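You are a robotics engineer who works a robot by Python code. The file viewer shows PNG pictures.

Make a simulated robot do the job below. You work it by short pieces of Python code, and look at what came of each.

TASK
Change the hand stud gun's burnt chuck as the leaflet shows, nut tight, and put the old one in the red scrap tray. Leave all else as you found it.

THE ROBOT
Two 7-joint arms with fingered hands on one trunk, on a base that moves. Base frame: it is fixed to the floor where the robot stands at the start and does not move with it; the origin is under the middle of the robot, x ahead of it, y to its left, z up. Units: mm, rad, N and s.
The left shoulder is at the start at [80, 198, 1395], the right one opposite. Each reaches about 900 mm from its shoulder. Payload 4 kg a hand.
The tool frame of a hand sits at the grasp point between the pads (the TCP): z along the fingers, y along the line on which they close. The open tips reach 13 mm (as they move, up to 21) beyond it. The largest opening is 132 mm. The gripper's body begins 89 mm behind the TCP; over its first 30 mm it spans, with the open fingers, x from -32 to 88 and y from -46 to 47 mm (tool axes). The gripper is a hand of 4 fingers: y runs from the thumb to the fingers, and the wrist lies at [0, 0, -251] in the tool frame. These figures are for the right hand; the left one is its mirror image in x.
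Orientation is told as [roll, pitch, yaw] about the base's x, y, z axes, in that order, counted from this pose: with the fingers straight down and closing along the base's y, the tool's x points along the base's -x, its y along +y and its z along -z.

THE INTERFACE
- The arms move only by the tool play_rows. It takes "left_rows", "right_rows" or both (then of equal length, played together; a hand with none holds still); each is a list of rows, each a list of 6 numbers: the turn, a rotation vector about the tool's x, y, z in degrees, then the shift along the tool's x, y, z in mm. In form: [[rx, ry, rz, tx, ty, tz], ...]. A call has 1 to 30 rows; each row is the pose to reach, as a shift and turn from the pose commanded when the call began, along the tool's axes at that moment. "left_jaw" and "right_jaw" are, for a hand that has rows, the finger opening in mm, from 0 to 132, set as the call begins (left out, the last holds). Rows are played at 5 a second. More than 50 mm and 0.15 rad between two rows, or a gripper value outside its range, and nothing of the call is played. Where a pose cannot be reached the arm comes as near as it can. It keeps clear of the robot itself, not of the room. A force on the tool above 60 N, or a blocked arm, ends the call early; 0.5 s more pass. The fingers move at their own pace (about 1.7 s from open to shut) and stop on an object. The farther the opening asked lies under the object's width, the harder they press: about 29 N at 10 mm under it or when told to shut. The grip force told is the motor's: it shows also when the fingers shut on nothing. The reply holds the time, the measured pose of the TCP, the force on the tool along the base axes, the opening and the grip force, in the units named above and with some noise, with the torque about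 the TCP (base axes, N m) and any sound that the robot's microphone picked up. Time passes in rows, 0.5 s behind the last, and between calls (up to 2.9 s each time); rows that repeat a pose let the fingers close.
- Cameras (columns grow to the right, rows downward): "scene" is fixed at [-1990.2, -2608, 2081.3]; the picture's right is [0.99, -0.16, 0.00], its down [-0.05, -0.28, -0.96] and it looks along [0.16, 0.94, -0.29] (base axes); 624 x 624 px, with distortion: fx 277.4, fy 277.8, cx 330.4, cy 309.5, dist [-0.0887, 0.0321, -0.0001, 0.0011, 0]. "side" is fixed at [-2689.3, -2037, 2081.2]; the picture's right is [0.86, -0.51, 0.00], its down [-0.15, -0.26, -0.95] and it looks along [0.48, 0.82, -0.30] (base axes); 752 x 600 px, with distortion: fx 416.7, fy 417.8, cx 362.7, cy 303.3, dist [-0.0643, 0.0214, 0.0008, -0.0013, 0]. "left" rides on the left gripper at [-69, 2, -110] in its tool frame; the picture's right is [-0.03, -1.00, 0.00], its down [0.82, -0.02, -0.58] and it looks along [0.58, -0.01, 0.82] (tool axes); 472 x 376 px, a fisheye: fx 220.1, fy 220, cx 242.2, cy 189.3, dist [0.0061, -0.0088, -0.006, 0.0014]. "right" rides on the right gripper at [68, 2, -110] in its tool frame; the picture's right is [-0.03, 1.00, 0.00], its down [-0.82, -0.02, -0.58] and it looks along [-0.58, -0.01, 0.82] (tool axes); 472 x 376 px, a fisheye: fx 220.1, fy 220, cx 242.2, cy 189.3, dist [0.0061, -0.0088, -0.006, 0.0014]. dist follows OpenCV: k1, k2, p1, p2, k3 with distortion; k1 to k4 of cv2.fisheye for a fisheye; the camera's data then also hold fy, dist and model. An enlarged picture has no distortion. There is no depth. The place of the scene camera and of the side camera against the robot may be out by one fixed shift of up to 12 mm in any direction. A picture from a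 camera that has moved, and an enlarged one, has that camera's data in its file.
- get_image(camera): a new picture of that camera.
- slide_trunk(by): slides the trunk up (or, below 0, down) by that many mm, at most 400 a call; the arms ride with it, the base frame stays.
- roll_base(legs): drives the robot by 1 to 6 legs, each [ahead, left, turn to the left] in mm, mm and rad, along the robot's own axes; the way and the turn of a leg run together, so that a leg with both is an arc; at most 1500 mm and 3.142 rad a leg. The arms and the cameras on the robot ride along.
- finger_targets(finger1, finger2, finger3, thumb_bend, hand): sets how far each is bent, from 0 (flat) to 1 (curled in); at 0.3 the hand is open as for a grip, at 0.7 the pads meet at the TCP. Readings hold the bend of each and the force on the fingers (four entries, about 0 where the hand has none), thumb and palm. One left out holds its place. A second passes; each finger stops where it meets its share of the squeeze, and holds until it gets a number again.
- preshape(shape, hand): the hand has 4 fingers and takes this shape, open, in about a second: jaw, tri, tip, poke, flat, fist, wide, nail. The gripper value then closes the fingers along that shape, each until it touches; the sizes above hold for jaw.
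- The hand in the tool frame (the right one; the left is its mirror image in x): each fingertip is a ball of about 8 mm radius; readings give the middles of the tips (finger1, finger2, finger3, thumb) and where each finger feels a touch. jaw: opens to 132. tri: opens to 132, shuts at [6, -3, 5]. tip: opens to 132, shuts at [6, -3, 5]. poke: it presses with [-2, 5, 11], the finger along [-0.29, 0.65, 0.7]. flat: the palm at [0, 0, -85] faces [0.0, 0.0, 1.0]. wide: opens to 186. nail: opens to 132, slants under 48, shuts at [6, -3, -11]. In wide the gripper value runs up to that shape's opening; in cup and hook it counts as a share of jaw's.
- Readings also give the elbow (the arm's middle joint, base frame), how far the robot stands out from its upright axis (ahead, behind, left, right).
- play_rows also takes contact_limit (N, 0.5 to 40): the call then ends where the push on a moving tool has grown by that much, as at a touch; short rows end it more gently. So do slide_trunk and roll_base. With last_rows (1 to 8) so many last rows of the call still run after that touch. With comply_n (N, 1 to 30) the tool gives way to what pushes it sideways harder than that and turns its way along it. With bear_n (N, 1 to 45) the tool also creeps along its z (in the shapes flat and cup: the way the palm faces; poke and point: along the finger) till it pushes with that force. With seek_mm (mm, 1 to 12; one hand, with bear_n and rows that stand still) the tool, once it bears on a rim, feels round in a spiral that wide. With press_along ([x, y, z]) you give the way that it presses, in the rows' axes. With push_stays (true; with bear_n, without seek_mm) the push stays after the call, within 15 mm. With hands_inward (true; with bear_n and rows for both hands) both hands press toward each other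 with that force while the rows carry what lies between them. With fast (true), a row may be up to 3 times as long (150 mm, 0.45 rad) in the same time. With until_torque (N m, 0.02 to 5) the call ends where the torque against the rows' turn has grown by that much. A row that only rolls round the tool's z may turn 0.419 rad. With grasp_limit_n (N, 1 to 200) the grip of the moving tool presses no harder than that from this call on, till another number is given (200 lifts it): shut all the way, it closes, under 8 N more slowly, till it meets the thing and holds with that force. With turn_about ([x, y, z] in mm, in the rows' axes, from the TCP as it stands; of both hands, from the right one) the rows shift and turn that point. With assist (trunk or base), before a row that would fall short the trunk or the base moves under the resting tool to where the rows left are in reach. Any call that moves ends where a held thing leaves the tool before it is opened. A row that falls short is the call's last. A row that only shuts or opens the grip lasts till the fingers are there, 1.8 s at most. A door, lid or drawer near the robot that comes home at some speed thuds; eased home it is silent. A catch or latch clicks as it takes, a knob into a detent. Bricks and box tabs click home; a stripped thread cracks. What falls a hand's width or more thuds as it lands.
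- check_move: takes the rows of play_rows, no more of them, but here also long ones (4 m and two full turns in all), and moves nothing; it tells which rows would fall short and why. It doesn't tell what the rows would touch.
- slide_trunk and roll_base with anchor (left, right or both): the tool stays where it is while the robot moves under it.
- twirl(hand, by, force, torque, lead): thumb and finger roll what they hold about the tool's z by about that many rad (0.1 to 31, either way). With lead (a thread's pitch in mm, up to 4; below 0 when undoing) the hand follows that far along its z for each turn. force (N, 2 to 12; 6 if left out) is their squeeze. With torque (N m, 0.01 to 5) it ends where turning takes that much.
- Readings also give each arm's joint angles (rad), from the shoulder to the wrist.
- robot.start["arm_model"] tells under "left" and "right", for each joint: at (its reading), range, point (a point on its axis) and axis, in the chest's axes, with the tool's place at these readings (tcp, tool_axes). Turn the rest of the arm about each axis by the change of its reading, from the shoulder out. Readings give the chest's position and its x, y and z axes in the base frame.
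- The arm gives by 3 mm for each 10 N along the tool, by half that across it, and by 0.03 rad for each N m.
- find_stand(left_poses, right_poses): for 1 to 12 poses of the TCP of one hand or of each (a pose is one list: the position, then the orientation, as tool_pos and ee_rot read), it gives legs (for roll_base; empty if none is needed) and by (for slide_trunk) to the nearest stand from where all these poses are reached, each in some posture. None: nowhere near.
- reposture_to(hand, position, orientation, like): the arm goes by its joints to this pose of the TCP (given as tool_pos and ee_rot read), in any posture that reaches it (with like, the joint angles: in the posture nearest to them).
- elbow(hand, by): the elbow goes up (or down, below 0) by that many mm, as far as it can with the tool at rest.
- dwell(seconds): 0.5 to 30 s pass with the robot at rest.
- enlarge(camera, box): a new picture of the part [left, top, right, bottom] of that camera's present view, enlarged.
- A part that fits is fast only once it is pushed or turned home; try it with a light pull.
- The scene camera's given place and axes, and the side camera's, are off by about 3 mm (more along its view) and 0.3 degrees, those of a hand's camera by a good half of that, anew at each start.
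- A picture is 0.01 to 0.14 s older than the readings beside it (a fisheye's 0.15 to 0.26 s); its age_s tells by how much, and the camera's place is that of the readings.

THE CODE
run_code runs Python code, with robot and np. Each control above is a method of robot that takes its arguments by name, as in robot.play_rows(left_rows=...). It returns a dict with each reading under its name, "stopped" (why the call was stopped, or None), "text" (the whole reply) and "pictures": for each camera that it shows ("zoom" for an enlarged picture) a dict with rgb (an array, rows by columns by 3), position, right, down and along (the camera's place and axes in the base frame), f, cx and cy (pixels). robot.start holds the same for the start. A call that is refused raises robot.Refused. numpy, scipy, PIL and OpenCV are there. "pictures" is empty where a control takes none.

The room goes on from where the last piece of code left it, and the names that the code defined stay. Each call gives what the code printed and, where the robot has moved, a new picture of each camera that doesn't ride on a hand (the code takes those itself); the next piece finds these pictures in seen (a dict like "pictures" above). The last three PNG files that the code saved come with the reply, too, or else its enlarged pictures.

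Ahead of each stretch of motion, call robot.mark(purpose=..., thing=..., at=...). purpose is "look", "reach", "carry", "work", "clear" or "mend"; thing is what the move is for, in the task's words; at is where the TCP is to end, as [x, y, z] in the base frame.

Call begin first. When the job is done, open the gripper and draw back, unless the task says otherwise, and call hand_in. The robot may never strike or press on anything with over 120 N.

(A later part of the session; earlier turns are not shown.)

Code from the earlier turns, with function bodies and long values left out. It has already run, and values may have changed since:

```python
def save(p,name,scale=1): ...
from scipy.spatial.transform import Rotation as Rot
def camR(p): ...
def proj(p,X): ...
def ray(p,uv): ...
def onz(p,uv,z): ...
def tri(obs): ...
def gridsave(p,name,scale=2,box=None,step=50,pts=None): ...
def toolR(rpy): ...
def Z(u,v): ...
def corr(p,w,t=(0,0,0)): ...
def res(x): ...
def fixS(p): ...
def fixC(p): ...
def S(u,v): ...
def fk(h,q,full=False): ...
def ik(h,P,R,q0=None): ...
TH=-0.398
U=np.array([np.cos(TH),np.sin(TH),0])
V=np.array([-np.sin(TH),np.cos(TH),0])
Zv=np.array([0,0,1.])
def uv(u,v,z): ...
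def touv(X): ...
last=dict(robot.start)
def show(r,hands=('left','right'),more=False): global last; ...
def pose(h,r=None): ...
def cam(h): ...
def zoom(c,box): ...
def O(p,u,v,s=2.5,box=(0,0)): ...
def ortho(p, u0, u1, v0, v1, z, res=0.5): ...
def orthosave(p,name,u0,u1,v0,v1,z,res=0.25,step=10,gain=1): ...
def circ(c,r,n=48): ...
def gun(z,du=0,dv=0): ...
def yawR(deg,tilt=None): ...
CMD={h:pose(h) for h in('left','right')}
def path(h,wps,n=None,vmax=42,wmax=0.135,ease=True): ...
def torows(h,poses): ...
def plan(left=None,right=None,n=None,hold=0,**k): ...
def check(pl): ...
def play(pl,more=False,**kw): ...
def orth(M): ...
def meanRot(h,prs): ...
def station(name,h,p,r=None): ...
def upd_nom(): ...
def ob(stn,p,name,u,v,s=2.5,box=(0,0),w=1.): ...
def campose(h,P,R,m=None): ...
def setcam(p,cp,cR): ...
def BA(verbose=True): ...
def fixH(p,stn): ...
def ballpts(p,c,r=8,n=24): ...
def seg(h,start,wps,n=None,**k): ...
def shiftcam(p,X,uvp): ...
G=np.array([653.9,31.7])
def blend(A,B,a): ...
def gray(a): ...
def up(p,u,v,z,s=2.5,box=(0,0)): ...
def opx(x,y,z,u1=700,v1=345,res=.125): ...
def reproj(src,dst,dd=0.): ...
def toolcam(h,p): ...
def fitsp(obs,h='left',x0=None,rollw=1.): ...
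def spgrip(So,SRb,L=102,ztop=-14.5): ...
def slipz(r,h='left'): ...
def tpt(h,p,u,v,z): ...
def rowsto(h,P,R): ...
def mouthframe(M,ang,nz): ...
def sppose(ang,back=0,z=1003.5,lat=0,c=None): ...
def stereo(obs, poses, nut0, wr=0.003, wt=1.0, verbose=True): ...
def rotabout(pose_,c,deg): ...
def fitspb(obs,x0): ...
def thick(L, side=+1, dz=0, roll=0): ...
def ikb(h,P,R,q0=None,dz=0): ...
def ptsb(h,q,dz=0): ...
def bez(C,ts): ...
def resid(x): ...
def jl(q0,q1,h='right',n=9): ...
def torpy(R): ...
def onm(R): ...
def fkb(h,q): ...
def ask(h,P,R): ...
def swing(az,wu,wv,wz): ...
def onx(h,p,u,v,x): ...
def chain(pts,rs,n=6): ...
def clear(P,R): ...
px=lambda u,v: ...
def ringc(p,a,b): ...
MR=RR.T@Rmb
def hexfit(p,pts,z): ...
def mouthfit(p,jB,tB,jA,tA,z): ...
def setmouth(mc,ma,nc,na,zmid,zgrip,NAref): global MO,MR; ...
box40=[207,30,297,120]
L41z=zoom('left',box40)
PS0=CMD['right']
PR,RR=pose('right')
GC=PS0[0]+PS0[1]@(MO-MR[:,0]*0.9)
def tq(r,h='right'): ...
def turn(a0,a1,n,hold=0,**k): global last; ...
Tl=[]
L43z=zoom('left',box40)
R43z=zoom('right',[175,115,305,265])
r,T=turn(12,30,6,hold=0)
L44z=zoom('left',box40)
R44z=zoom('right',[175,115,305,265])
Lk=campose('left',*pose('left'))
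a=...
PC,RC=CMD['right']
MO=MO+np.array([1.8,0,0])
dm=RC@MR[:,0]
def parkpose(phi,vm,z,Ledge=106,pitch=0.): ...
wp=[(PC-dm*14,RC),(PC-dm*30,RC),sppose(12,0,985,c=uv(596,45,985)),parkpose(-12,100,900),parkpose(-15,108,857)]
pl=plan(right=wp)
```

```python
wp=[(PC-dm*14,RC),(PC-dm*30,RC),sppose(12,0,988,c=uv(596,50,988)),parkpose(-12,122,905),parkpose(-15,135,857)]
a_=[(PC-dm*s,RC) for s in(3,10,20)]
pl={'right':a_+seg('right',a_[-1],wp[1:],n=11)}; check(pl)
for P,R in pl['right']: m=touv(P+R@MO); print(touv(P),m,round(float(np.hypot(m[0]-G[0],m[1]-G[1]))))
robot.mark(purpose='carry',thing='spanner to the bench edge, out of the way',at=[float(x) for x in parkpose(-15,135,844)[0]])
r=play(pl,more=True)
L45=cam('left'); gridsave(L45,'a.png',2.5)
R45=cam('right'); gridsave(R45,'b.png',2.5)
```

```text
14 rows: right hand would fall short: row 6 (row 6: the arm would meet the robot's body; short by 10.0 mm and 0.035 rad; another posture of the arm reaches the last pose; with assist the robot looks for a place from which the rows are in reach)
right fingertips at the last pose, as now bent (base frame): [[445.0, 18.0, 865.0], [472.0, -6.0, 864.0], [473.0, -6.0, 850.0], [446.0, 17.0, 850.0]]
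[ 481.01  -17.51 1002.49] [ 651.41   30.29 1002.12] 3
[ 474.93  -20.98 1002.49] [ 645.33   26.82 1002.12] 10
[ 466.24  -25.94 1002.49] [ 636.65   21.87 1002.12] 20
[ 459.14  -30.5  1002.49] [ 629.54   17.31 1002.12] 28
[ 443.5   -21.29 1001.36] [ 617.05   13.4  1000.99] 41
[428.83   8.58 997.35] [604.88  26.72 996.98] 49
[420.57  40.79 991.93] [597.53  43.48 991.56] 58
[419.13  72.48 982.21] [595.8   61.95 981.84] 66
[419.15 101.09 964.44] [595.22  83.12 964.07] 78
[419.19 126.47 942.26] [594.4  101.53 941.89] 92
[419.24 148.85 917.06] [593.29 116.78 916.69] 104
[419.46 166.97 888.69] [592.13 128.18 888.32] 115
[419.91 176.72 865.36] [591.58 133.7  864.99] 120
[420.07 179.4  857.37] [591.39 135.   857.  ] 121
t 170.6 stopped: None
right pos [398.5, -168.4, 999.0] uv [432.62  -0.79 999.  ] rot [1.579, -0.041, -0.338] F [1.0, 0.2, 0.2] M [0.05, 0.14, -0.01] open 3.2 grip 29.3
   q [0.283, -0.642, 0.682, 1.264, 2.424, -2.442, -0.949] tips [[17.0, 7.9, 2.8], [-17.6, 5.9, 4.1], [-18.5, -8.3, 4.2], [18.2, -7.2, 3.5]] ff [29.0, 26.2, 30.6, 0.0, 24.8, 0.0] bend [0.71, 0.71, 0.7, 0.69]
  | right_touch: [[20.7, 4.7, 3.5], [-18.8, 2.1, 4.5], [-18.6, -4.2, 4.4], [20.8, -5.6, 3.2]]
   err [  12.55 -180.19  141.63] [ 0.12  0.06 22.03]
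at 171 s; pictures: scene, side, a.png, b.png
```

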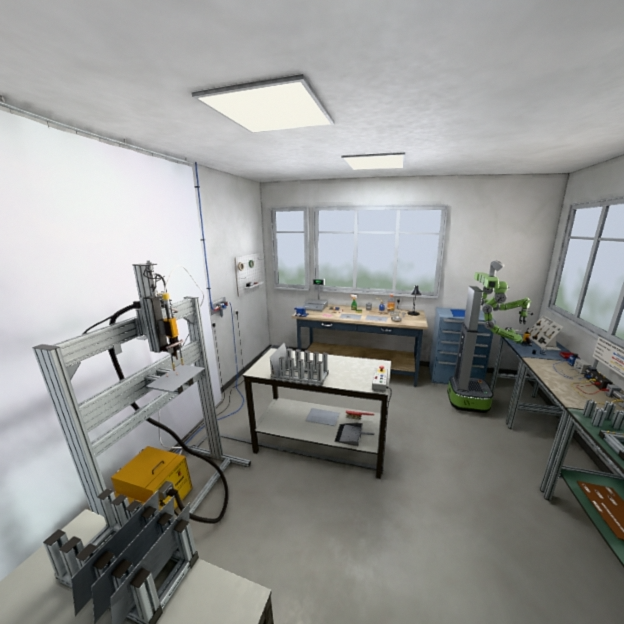

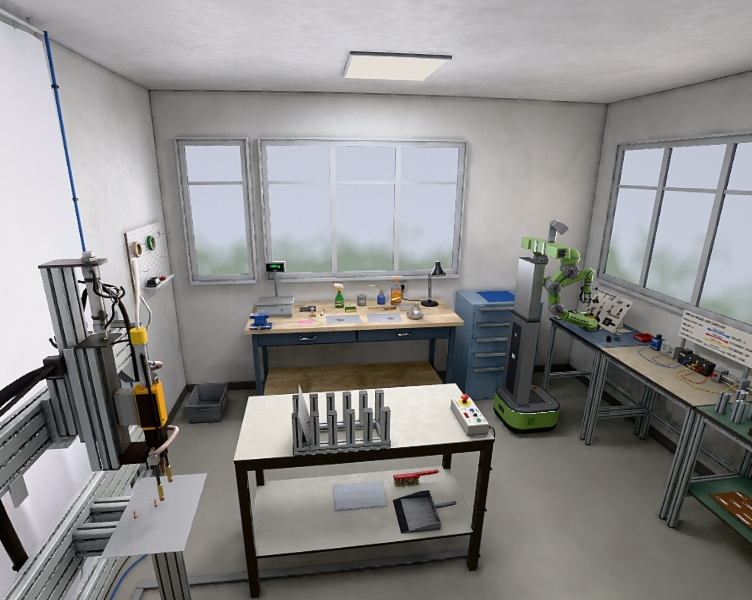

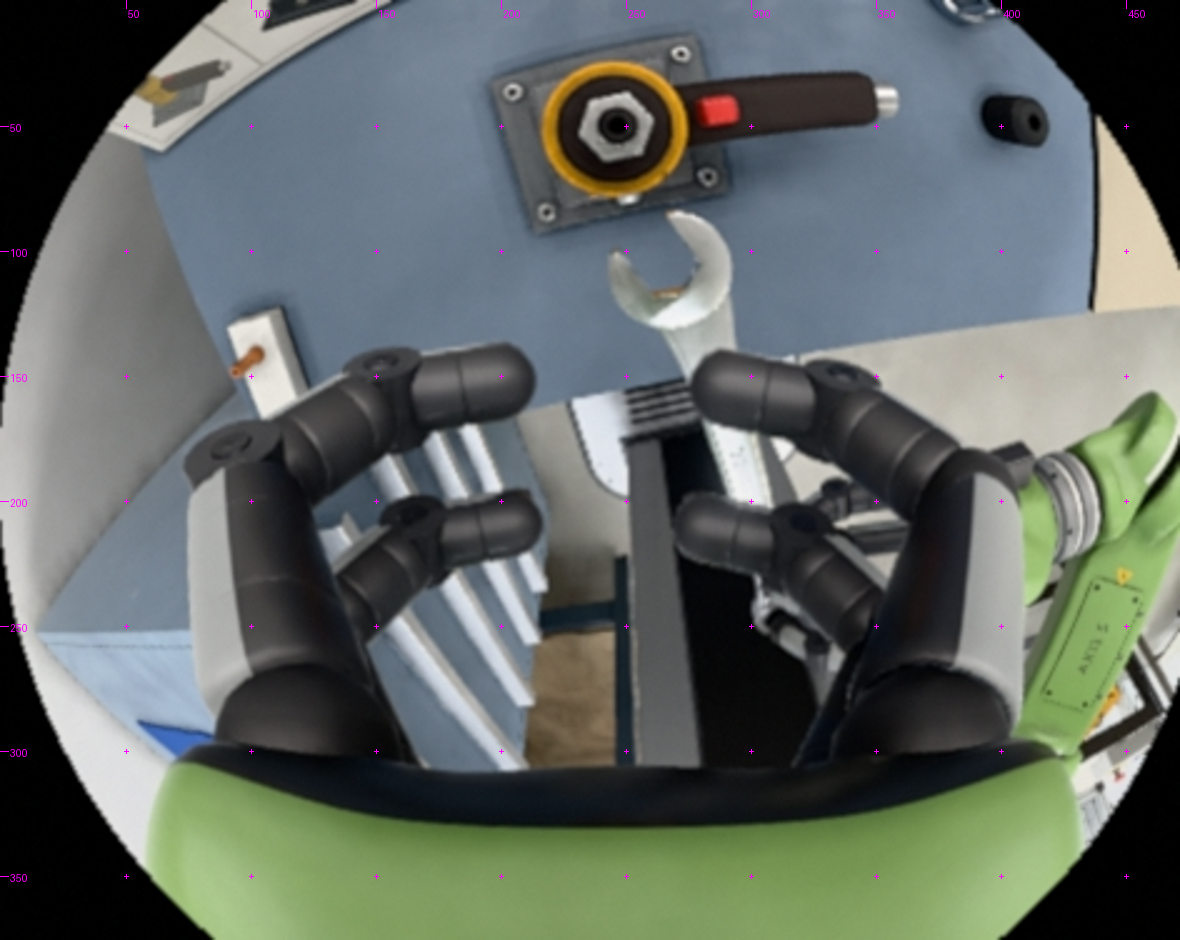

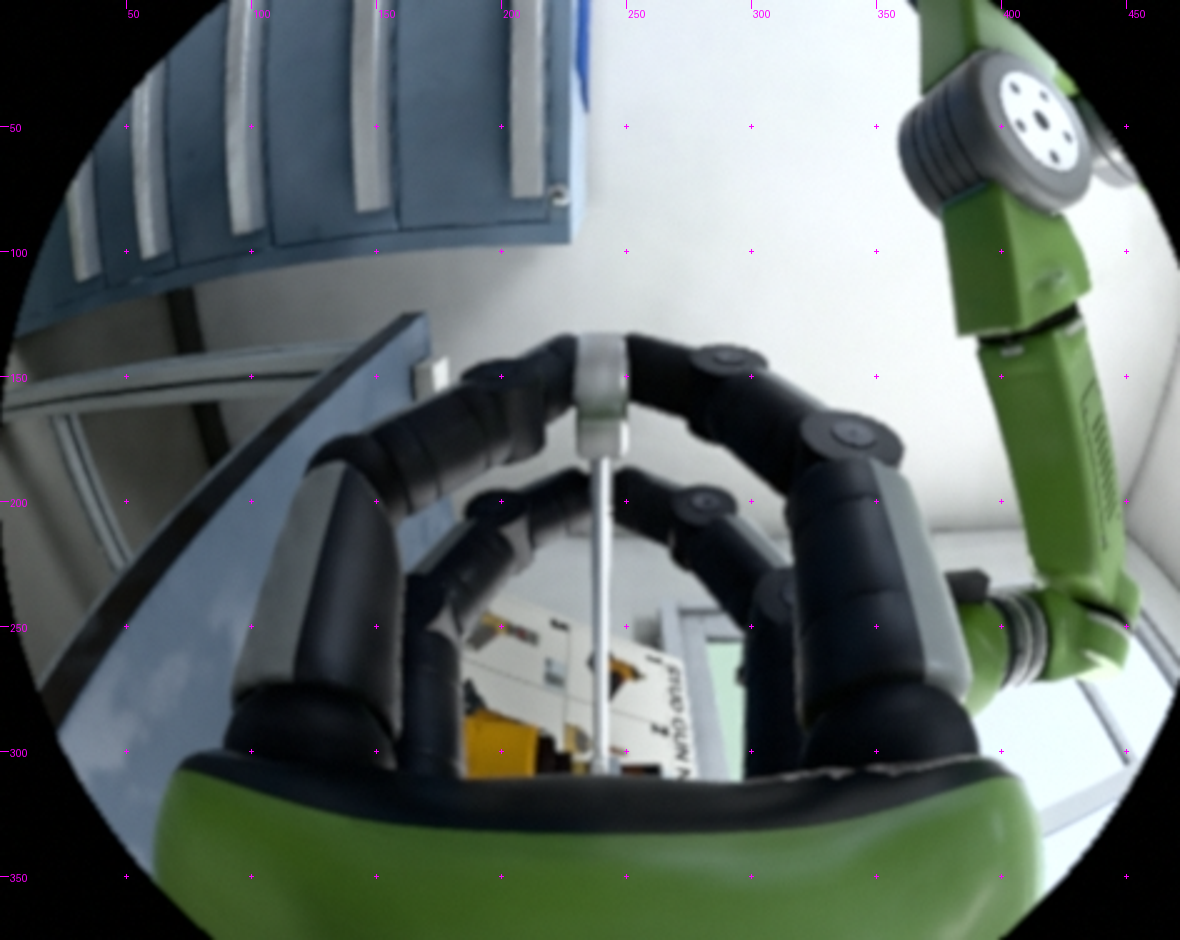

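```python
print([l for l in r['text'].split('\n') if ':' not in l[:22] or 'short' in l])
CMD['right']=pose('right')
def okp(pl):
    t=robot.check_move(**{h+'_rows':[[float(x) for x in row] for row in torows(h,ps)] for h,ps in pl.items()})['text']
    good='fall short' not in t
    print(len(list(pl.values())[0]),'rows:',t.split('\n')[0]); return good
def go(pl,**k):
    if not okp(pl): print('NOT PLAYED'); return None
    r=play(pl,**k)
    if 'short' in r['text']:
        print('SHORT',[l for l in r['text'].split('\n') if 'short' in l])
        for h in pl: CMD[h]=pose(h,r)
    return r
P,R=CMD['right']; print(touv(P+R@MO))
pl=plan(right=[sppose(17,0,992,c=uv(604,75,992)),parkpose(-10,124,915),parkpose(-15,135,857)])
for P,R in pl['right']: m=touv(P+R@MO); print(touv(P),m,round(float(np.hypot(m[0]-G[0],m[1]-G[1]))))
r=go(pl,more=True)
L45=cam('left'); gridsave(L45,'a.png',2.5)
R45=cam('right'); gridsave(R45,'b.png',2.5)
```

```text
["right hand out of reach, approached as far as the arm can: row 6 (row 6: the arm would meet the robot's body; short by 12.0 mm and 0.035 rad)", "right joints allow a turn about the tool's z of: [0.0, -2.094]", 'trunk travel left (down, up): [-819.0, 21.0]']
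[608.09  22.3  998.3 ]
[431.82   9.62 998.82] [607.54  30.71 998.16] 46
[429.37  40.74 996.29] [605.73  55.55 995.79] 54
[425.76  81.18 987.27] [602.71  84.47 986.91] 74
[421.94 114.65 962.88] [598.64 104.53 962.51] 91
[419.28 141.96 931.45] [594.79 119.15 931.08] 106
[418.94 164.3  896.24] [592.47 129.54 895.87] 116
[419.62 176.27 867.32] [591.54 134.24 866.95] 120
[420.07 179.4  857.37] [591.39 135.   857.  ] 121
8 rows: every row is in reach
t 172.7 stopped: None
right pos [457.2, 0.6, 858.0] uv [421.23 177.75 858.  ] rot [1.578, -0.04, -0.72] F [0.5, 0.2, 0.1] M [0.08, 0.14, 0.0] open 3.0 grip 29.1
   q [-0.85, -0.312, 0.187, 0.984, 2.826, -0.939, -2.517] tips [[17.6, 7.2, 2.0], [-17.6, 5.9, 4.1], [-18.4, -7.1, 3.6], [18.4, -6.1, 4.2]] ff [30.5, 25.7, 30.3, 0.1, 25.7, 0.1] bend [0.71, 0.71, 0.71, 0.7]
  | right_touch: [[20.8, 6.2, 5.5], [-17.8, 2.4, 4.2], [-18.8, -2.5, 4.6], [19.7, -3.9, 2.9]]
   err [ 1.17 -1.65  0.63] [0.12 0.12 0.14]
at 173 s; pictures: scene, side, a.png, b.png
```

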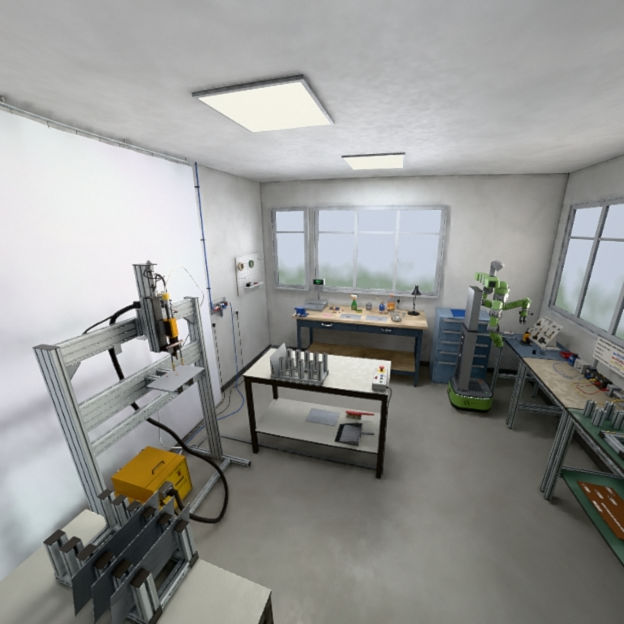

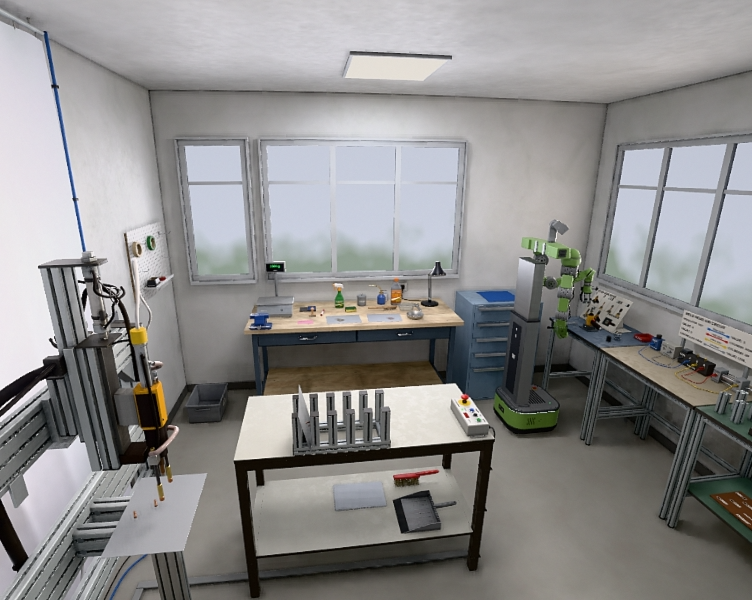

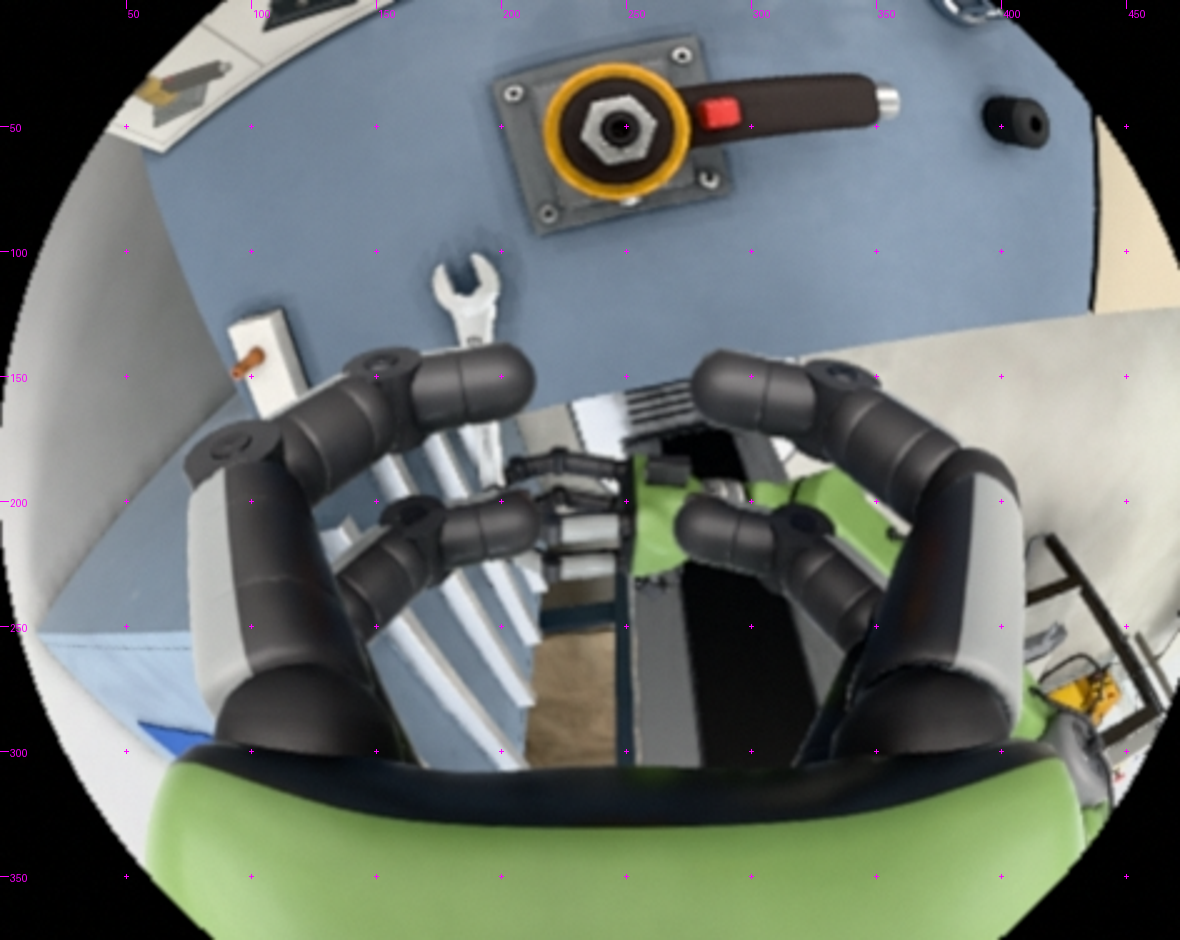

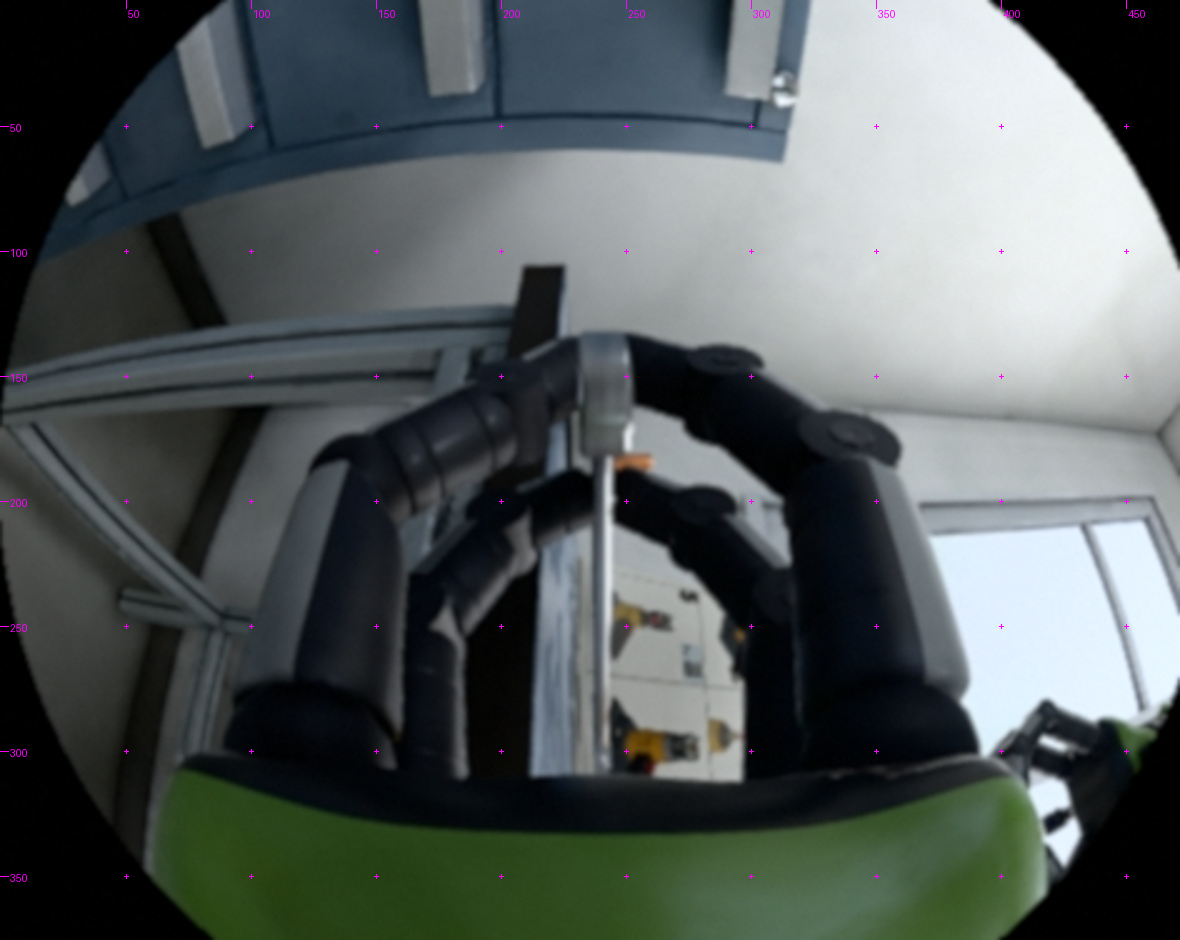

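```python
Lk=campose('left',*pose('left'))
L45z=zoom('left',[160,90,270,205]); L45c=setcam(L45z,*Lk); gridsave(L45z,'a.png',2,step=0)
Lq=setcam(L45,*Lk)
for a in((213,165),(250,156.5),(320,141),(430,124)): print('edge',touv(onz(Lq,a,840.5)))
print('mouth',touv(onz(Lq,(185.7,112),860)),'nut',touv(onz(Lq,(247,51.3),1011.5)))
P,R=CMD['right']; ps=[(P-Zv*s,R) for s in(3,6,8.5,10.5,12,13.5,15,16.5,18)]; okp({'right':ps})
```

```text
edge [485.76 133.08 840.5 ]
edge [485.83  65.87 840.5 ]
edge [487.98 -58.8  840.5 ]
edge [ 487.04 -317.93  840.5 ]
mouth [594.09 139.81 860.  ] nut [ 655.     32.08 1011.5 ]
9 rows: every row is in reach
at 173 s; pictures: scene, side, a.png
```

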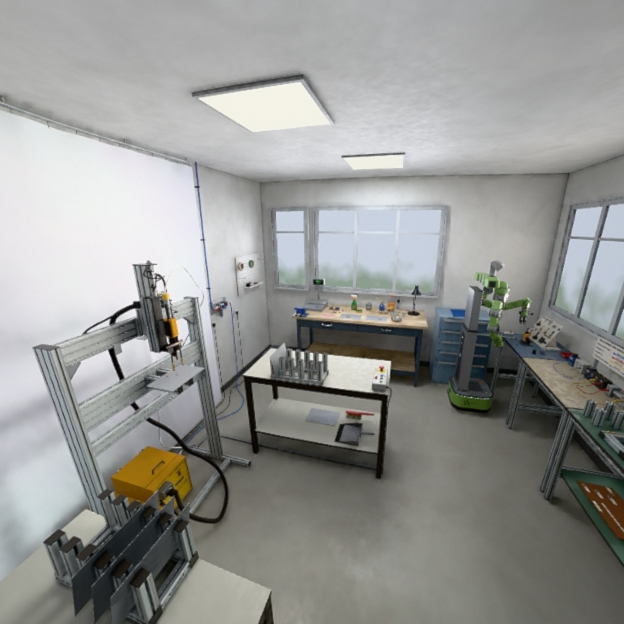

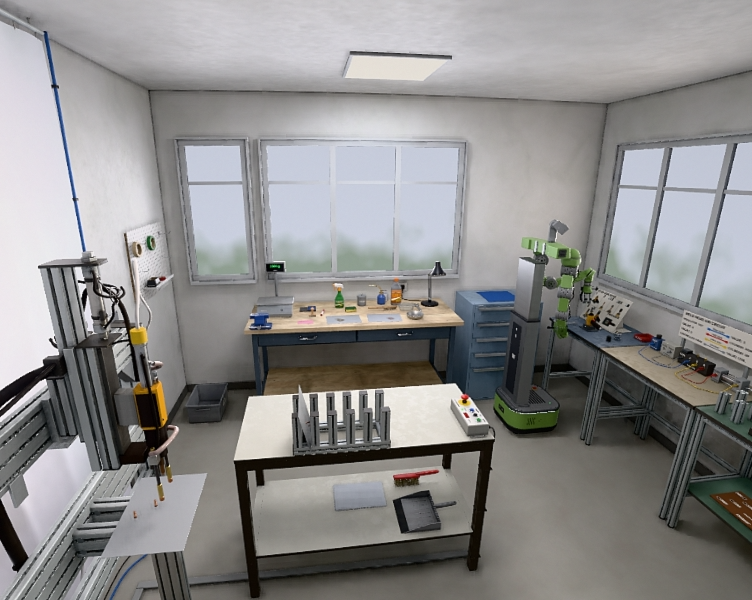

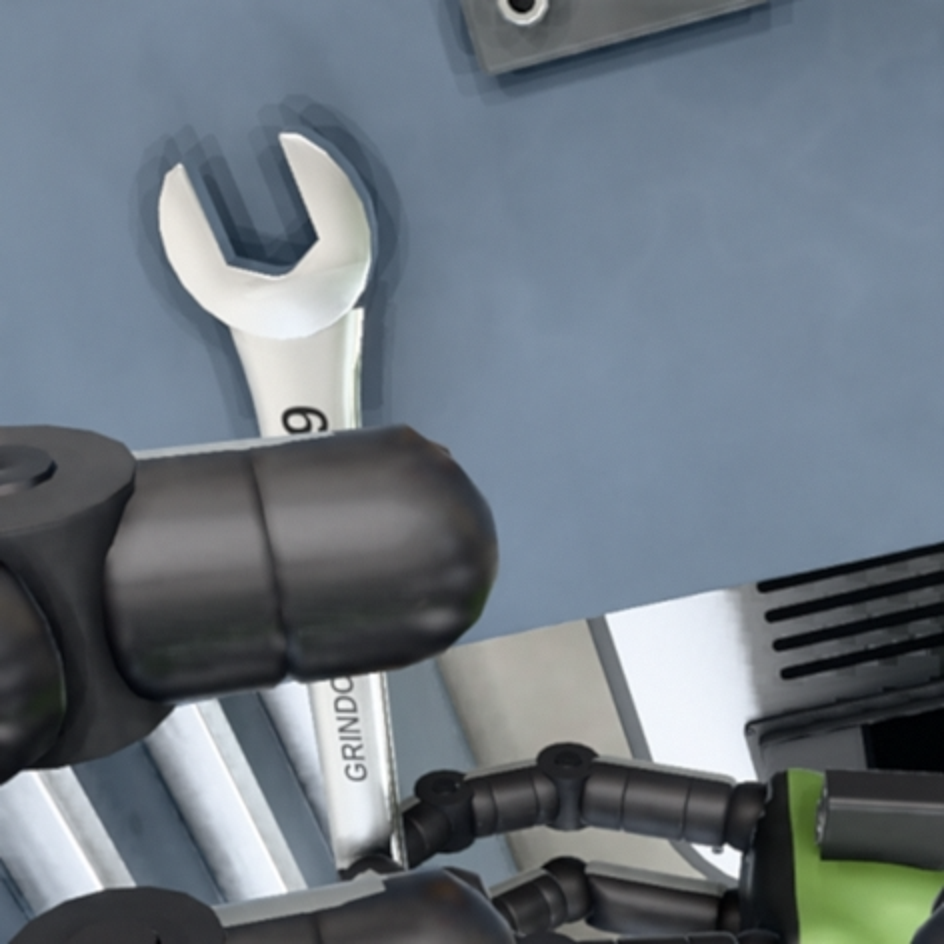

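```python
ps=[(P-Zv*s-U*min(3,s/3.),R) for s in(3,6,8.5,10.5,12,13.5,15,16.5,18)]
r=play({'right':ps},more=True,contact_limit=2.5)
R46z=zoom('right',[185,120,305,315]); gridsave(R46z,'a.png',2.5,step=0)
```

```text
t 175.0 stopped: None
right pos [455.6, 1.4, 841.3] uv [419.45 177.87 841.3 ] rot [1.576, -0.044, -0.718] F [0.5, -0.1, -0.3] M [0.03, 0.01, -0.01] open 3.0 grip 28.9
   q [-0.86, -0.255, 0.136, 0.923, 2.878, -0.988, -2.552] tips [[17.6, 7.2, 2.0], [-17.6, 5.9, 4.1], [-18.4, -7.1, 3.6], [18.4, -6.1, 4.2]] ff [28.9, 27.3, 29.5, 0.1, 26.7, 0.0] bend [0.71, 0.71, 0.71, 0.7]
  | right_touch: [[20.4, 5.8, 5.1], [-17.5, 1.9, 4.0], [-19.4, -2.8, 3.4], [21.3, -4.1, 3.7]]
   err [ 2.38 -1.53  1.93] [-0.12  0.02  0.25]
at 175 s; pictures: scene, side, a.png
```

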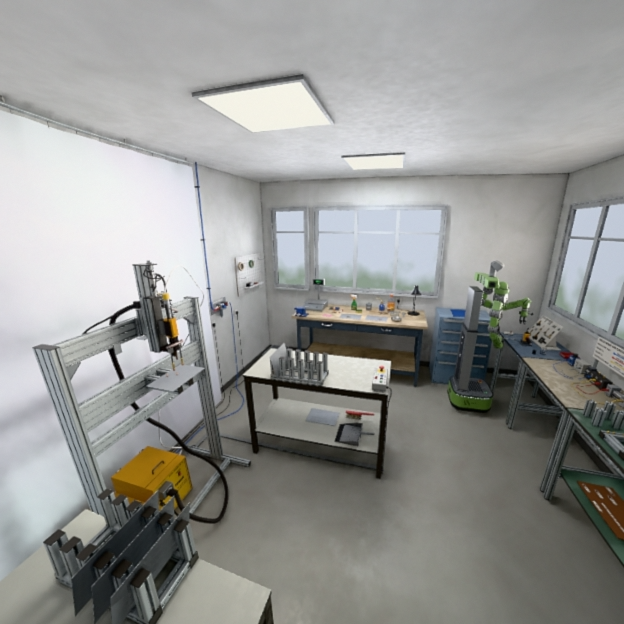

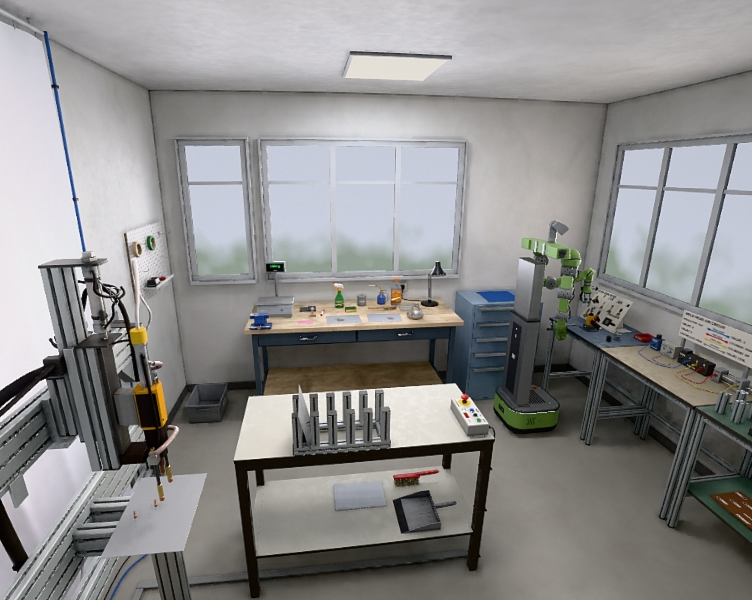

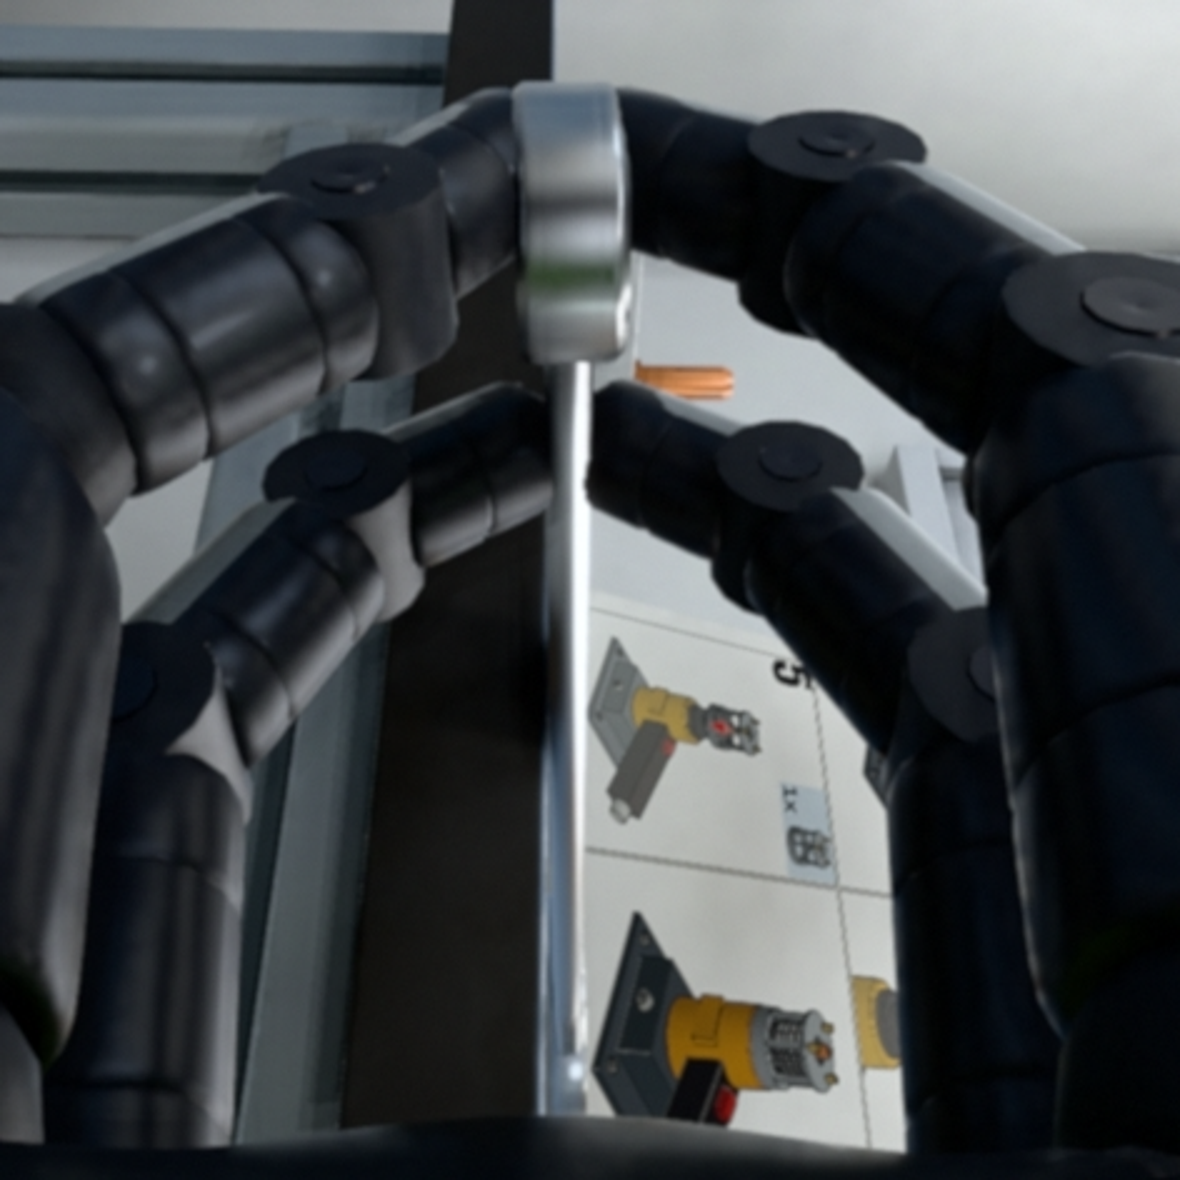

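```python
PARK=CMD['right']; PARKr=pose('right')
def sideR(az,pitch=0.):
    # hand points at azimuth az (bench frame), pitched down by pitch, camera on top, closing sideways
    a,p=np.radians(az),np.radians(pitch); z=(U*np.cos(a)+V*np.sin(a))*np.cos(p)-Zv*np.sin(p); y=U*np.sin(a)-V*np.cos(a); return np.stack([np.cross(y,z),y,z],1)
print(touv(sideR(35)[:,0]))
robot.mark(purpose='clear',thing='spanner: let go on the bench edge',at=[float(x) for x in PARK[0]-PARK[1][:,2]*45])
r=play({'right':[PARK]},more=True,right_jaw=34)
R47z=zoom('right',[185,120,305,315]); gridsave(R47z,'a.png',2,step=0)
P,R=PARK; Rw=sideR(35,10); Pw=gun(1040)-Rw[:,2]*135; print(touv(Pw))
wr=[(P-R[:,2]*35-U*3,R),blend((uv(405,95,900),R),(uv(405,95,900),Rw),0.15),blend((uv(450,30,1000),R),(uv(450,30,1000),Rw),0.55),(Pw,Rw)]
pl=plan(right=wr); okp(pl)
for P_,R_ in pl['right']: print(touv(P_),'wrist',touv(P_-251*R_[:,2]))
```

```text
[0. 0. 1.]
t 176.5 stopped: None
right pos [455.5, 1.4, 841.2] uv [419.35 177.83 841.2 ] rot [1.577, -0.046, -0.718] F [-0.1, -0.2, 0.7] M [0.01, 0.02, 0.01] open 34.1 grip 0.0
   q [-0.86, -0.255, 0.138, 0.923, 2.878, -0.986, -2.553] tips [[18.0, 26.2, 4.9], [-18.3, 24.8, 5.7], [-17.8, -25.1, 5.0], [18.0, -25.3, 5.3]] ff [0.0, 0.1, 0.1, 0.0, 0.0, 0.0] bend [0.59, 0.6, 0.6, 0.6]
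   err [ 2.29 -1.57  1.83] [-0.15 -0.1   0.25]
[ 544.99  -44.56 1063.44]
17 rows: every row is in reach
[412.42 170.74 839.23] wrist [332.5  -67.19 837.48]
[402.93 143.6  839.36] wrist [322.05 -94.   837.01]
[403.55 117.14 863.54] wrist [ 312.07 -116.45  855.41]
[404.79  97.26 896.67] wrist [ 302.9  -131.78  884.23]
[407.72  81.78 919.27] wrist [ 294.29 -141.57  903.55]
[413.7   69.13 939.72] wrist [ 288.77 -147.86  922.25]
[422.01  58.28 958.34] wrist [ 285.76 -151.79  940.69]
[431.83  48.23 975.18] wrist [ 284.66 -154.45  958.91]
[442.41  37.99 990.26] wrist [ 284.86 -156.95  976.92]
[ 453.03   26.67 1003.66] wrist [ 285.83 -160.32  994.74]
[ 464.83   14.89 1016.17] wrist [ 288.85 -164.06 1013.09]
[ 478.23    3.08 1027.91] wrist [ 294.48 -167.86 1032.02]
[ 493.08   -8.77 1038.7 ] wrist [ 302.71 -171.87 1051.2 ]
[ 509.26  -20.66 1048.34] wrist [ 313.49 -176.21 1070.33]
[ 526.61  -32.59 1056.65] wrist [ 326.79 -180.99 1089.06]
[ 540.31  -41.56 1061.9 ] wrist [ 338.36 -184.94 1102.63]
[ 544.99  -44.56 1063.44] wrist [ 342.51 -186.34 1107.03]
at 177 s; pictures: scene, side, a.png
```

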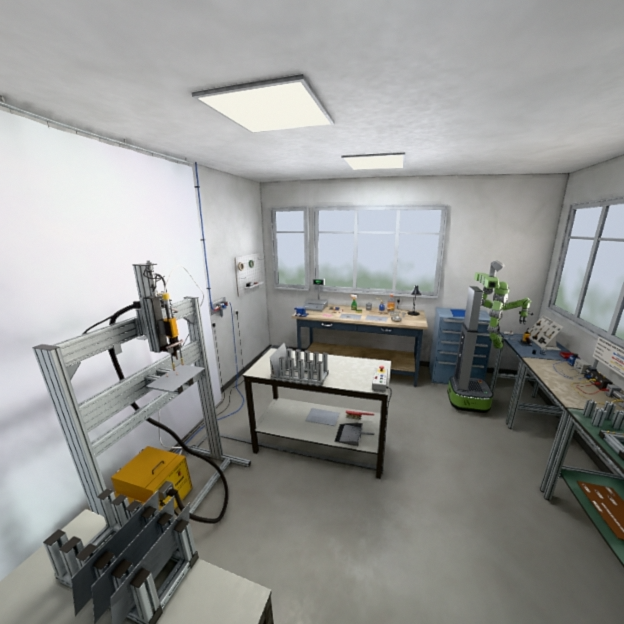

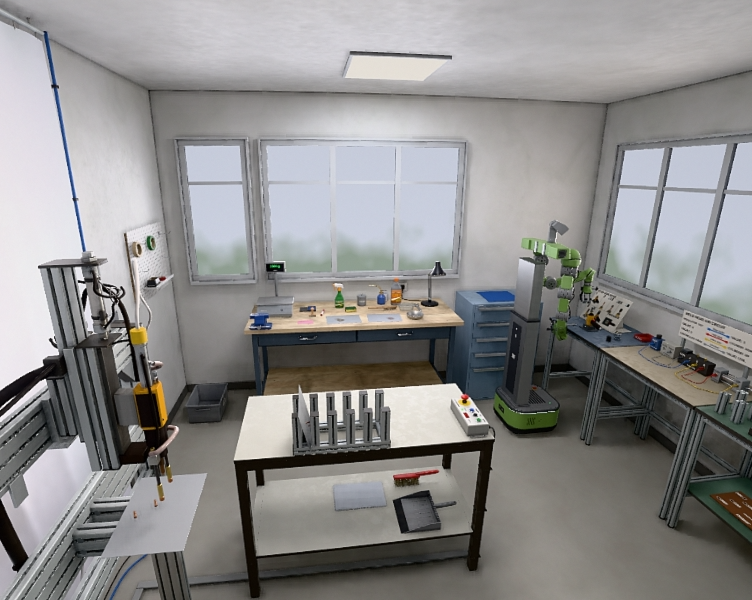

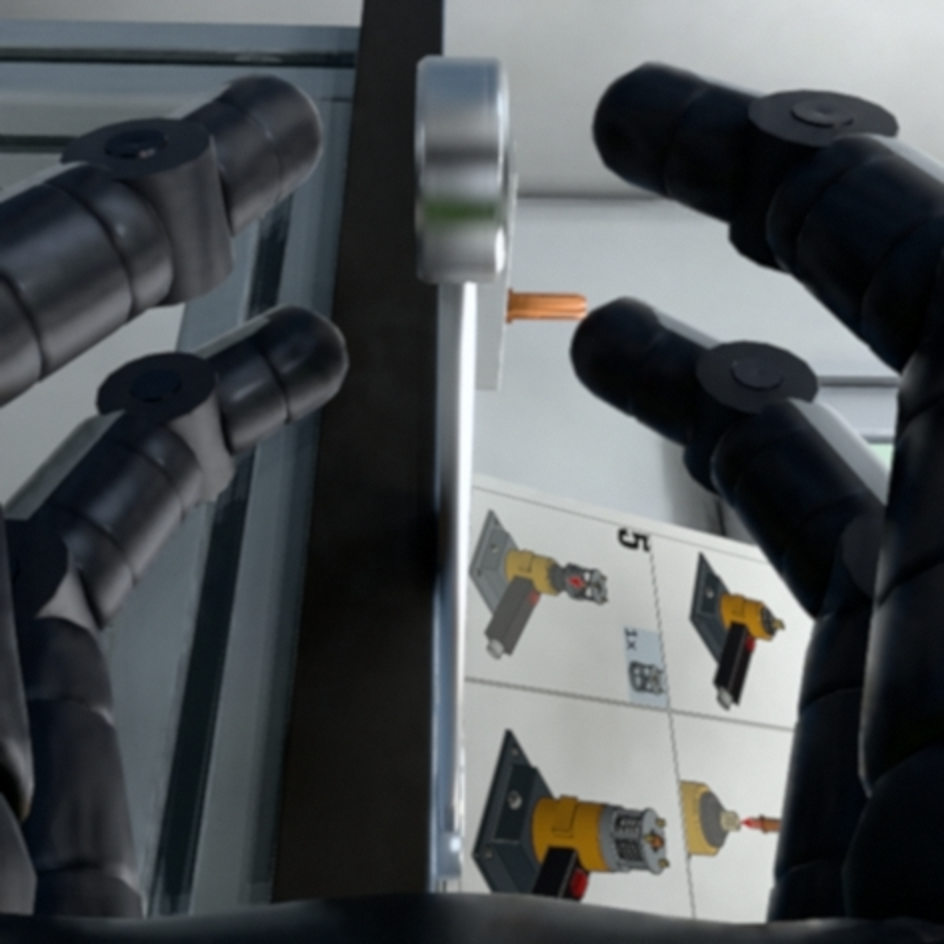

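```python
L47z=zoom('left',[222,28,272,78]); Lk=campose('left',*pose('left')); gridsave(L47z,'c.png',1.5,step=0)
c44,a44,_=hexfit(setcam(L44z,*Lk),[(u*1.25,v*1.25) for u,v in[(323,188),(452,152),(539,276),(495,424),(374,455),(287,345)]],1011.6); print(c44,a44)
NA=a44%60; Y0=NA-60; print('start yaw',Y0)
def nutpose(yaw,ztip,px_=(-18,0),c=None):
    R=yawR(yaw); c=gun(0) if c is None else c
    return np.r_[c[:2],ztip]-R@np.array([px_[0],px_[1],5.]),R
robot.mark(purpose='reach',thing='chuck nut',at=[float(x) for x in nutpose(Y0,1003)[0]])
r=robot.preshape(shape='tip',hand='left'); show(r,('left',),True)
Rw=sideR(30,8); Pw=gun(1035)-Rw[:,2]*150; P,R=PARK
wr=[(P-R[:,2]*35-U*3,R),blend((uv(405,95,900),R),(uv(405,95,900),Rw),0.15),blend((uv(450,30,1000),R),(uv(450,30,1000),Rw),0.55),(Pw,Rw)]
pl=plan(left=[nutpose(Y0,1055),nutpose(Y0,1003)],right=wr)
r=go(pl,more=True,left_jaw=34)
L48z=zoom('left',[180,90,310,220]); gridsave(L48z,'a.png',2.5,step=0)
R48=cam('right'); gridsave(R48,'b.png',2)
```

```text
[654.03  32.63] 28.29479452634278
start yaw -31.70520547365722
t 177.4 stopped: None
left pos [562.5, -181.0, 1071.6] uv [ 588.69   51.16 1071.6 ] rot [0.002, -0.004, -0.675] F [0.4, -0.2, -0.3] M [0.04, 0.01, -0.04] open 124.0 grip 0.0
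   q [-0.41, -0.414, 1.566, 0.876, 1.965, 2.728, -2.618] tips [[-18.2, 72.0, 6.5], [17.8, 72.2, 5.1], [17.4, -72.8, 5.5], [-17.2, -73.0, 5.4]] ff [0.1, 0.1, 0.0, 0.0, 0.1, 0.0] bend [0.31, 0.31, 0.31, 0.33]
17 rows: every row is in reach
t 182.4 stopped: None
left pos [606.0, -208.1, 1007.8] uv [ 639.29   43.04 1007.8 ] rot [0.003, 0.001, -0.95] F [0.3, -0.3, 0.3] M [0.02, 0.01, 0.0] open 33.9 grip 0.1
   q [-0.384, -0.178, 1.321, 0.712, 2.26, 2.356, -2.621] tips [[-18.1, 24.5, 4.6], [18.2, 24.1, 4.5], [17.9, -24.5, 4.9], [-18.3, -23.4, 5.2]] ff [0.0, 0.0, 0.1, 0.0, 0.0, 0.0] bend [0.6, 0.6, 0.6, 0.6]
right pos [470.1, -243.4, 1059.8] uv [ 527.69  -42.18 1059.8 ] rot [0.017, 1.432, -2.995] F [0.7, -0.3, -0.5] M [0.0, 0.0, 0.0] open 33.9 grip 0.0
   q [-0.265, -1.166, 0.63, 1.936, 1.749, -0.297, -0.072] tips [[17.7, 24.8, 4.7], [-18.3, 24.8, 5.7], [-17.8, -25.1, 5.0], [17.9, -25.1, 5.2]] ff [0.0, 0.0, 0.1, 0.0, 0.0, 0.1] bend [0.6, 0.6, 0.6, 0.6]
   err [ 0.7   1.88 -0.2 ] [ 0.15 -0.11  0.08]
   err [2.43 0.39 3.92] [-0.13 -0.07  0.24]
at 182 s; pictures: scene, side, c.png, a.png, b.png
```

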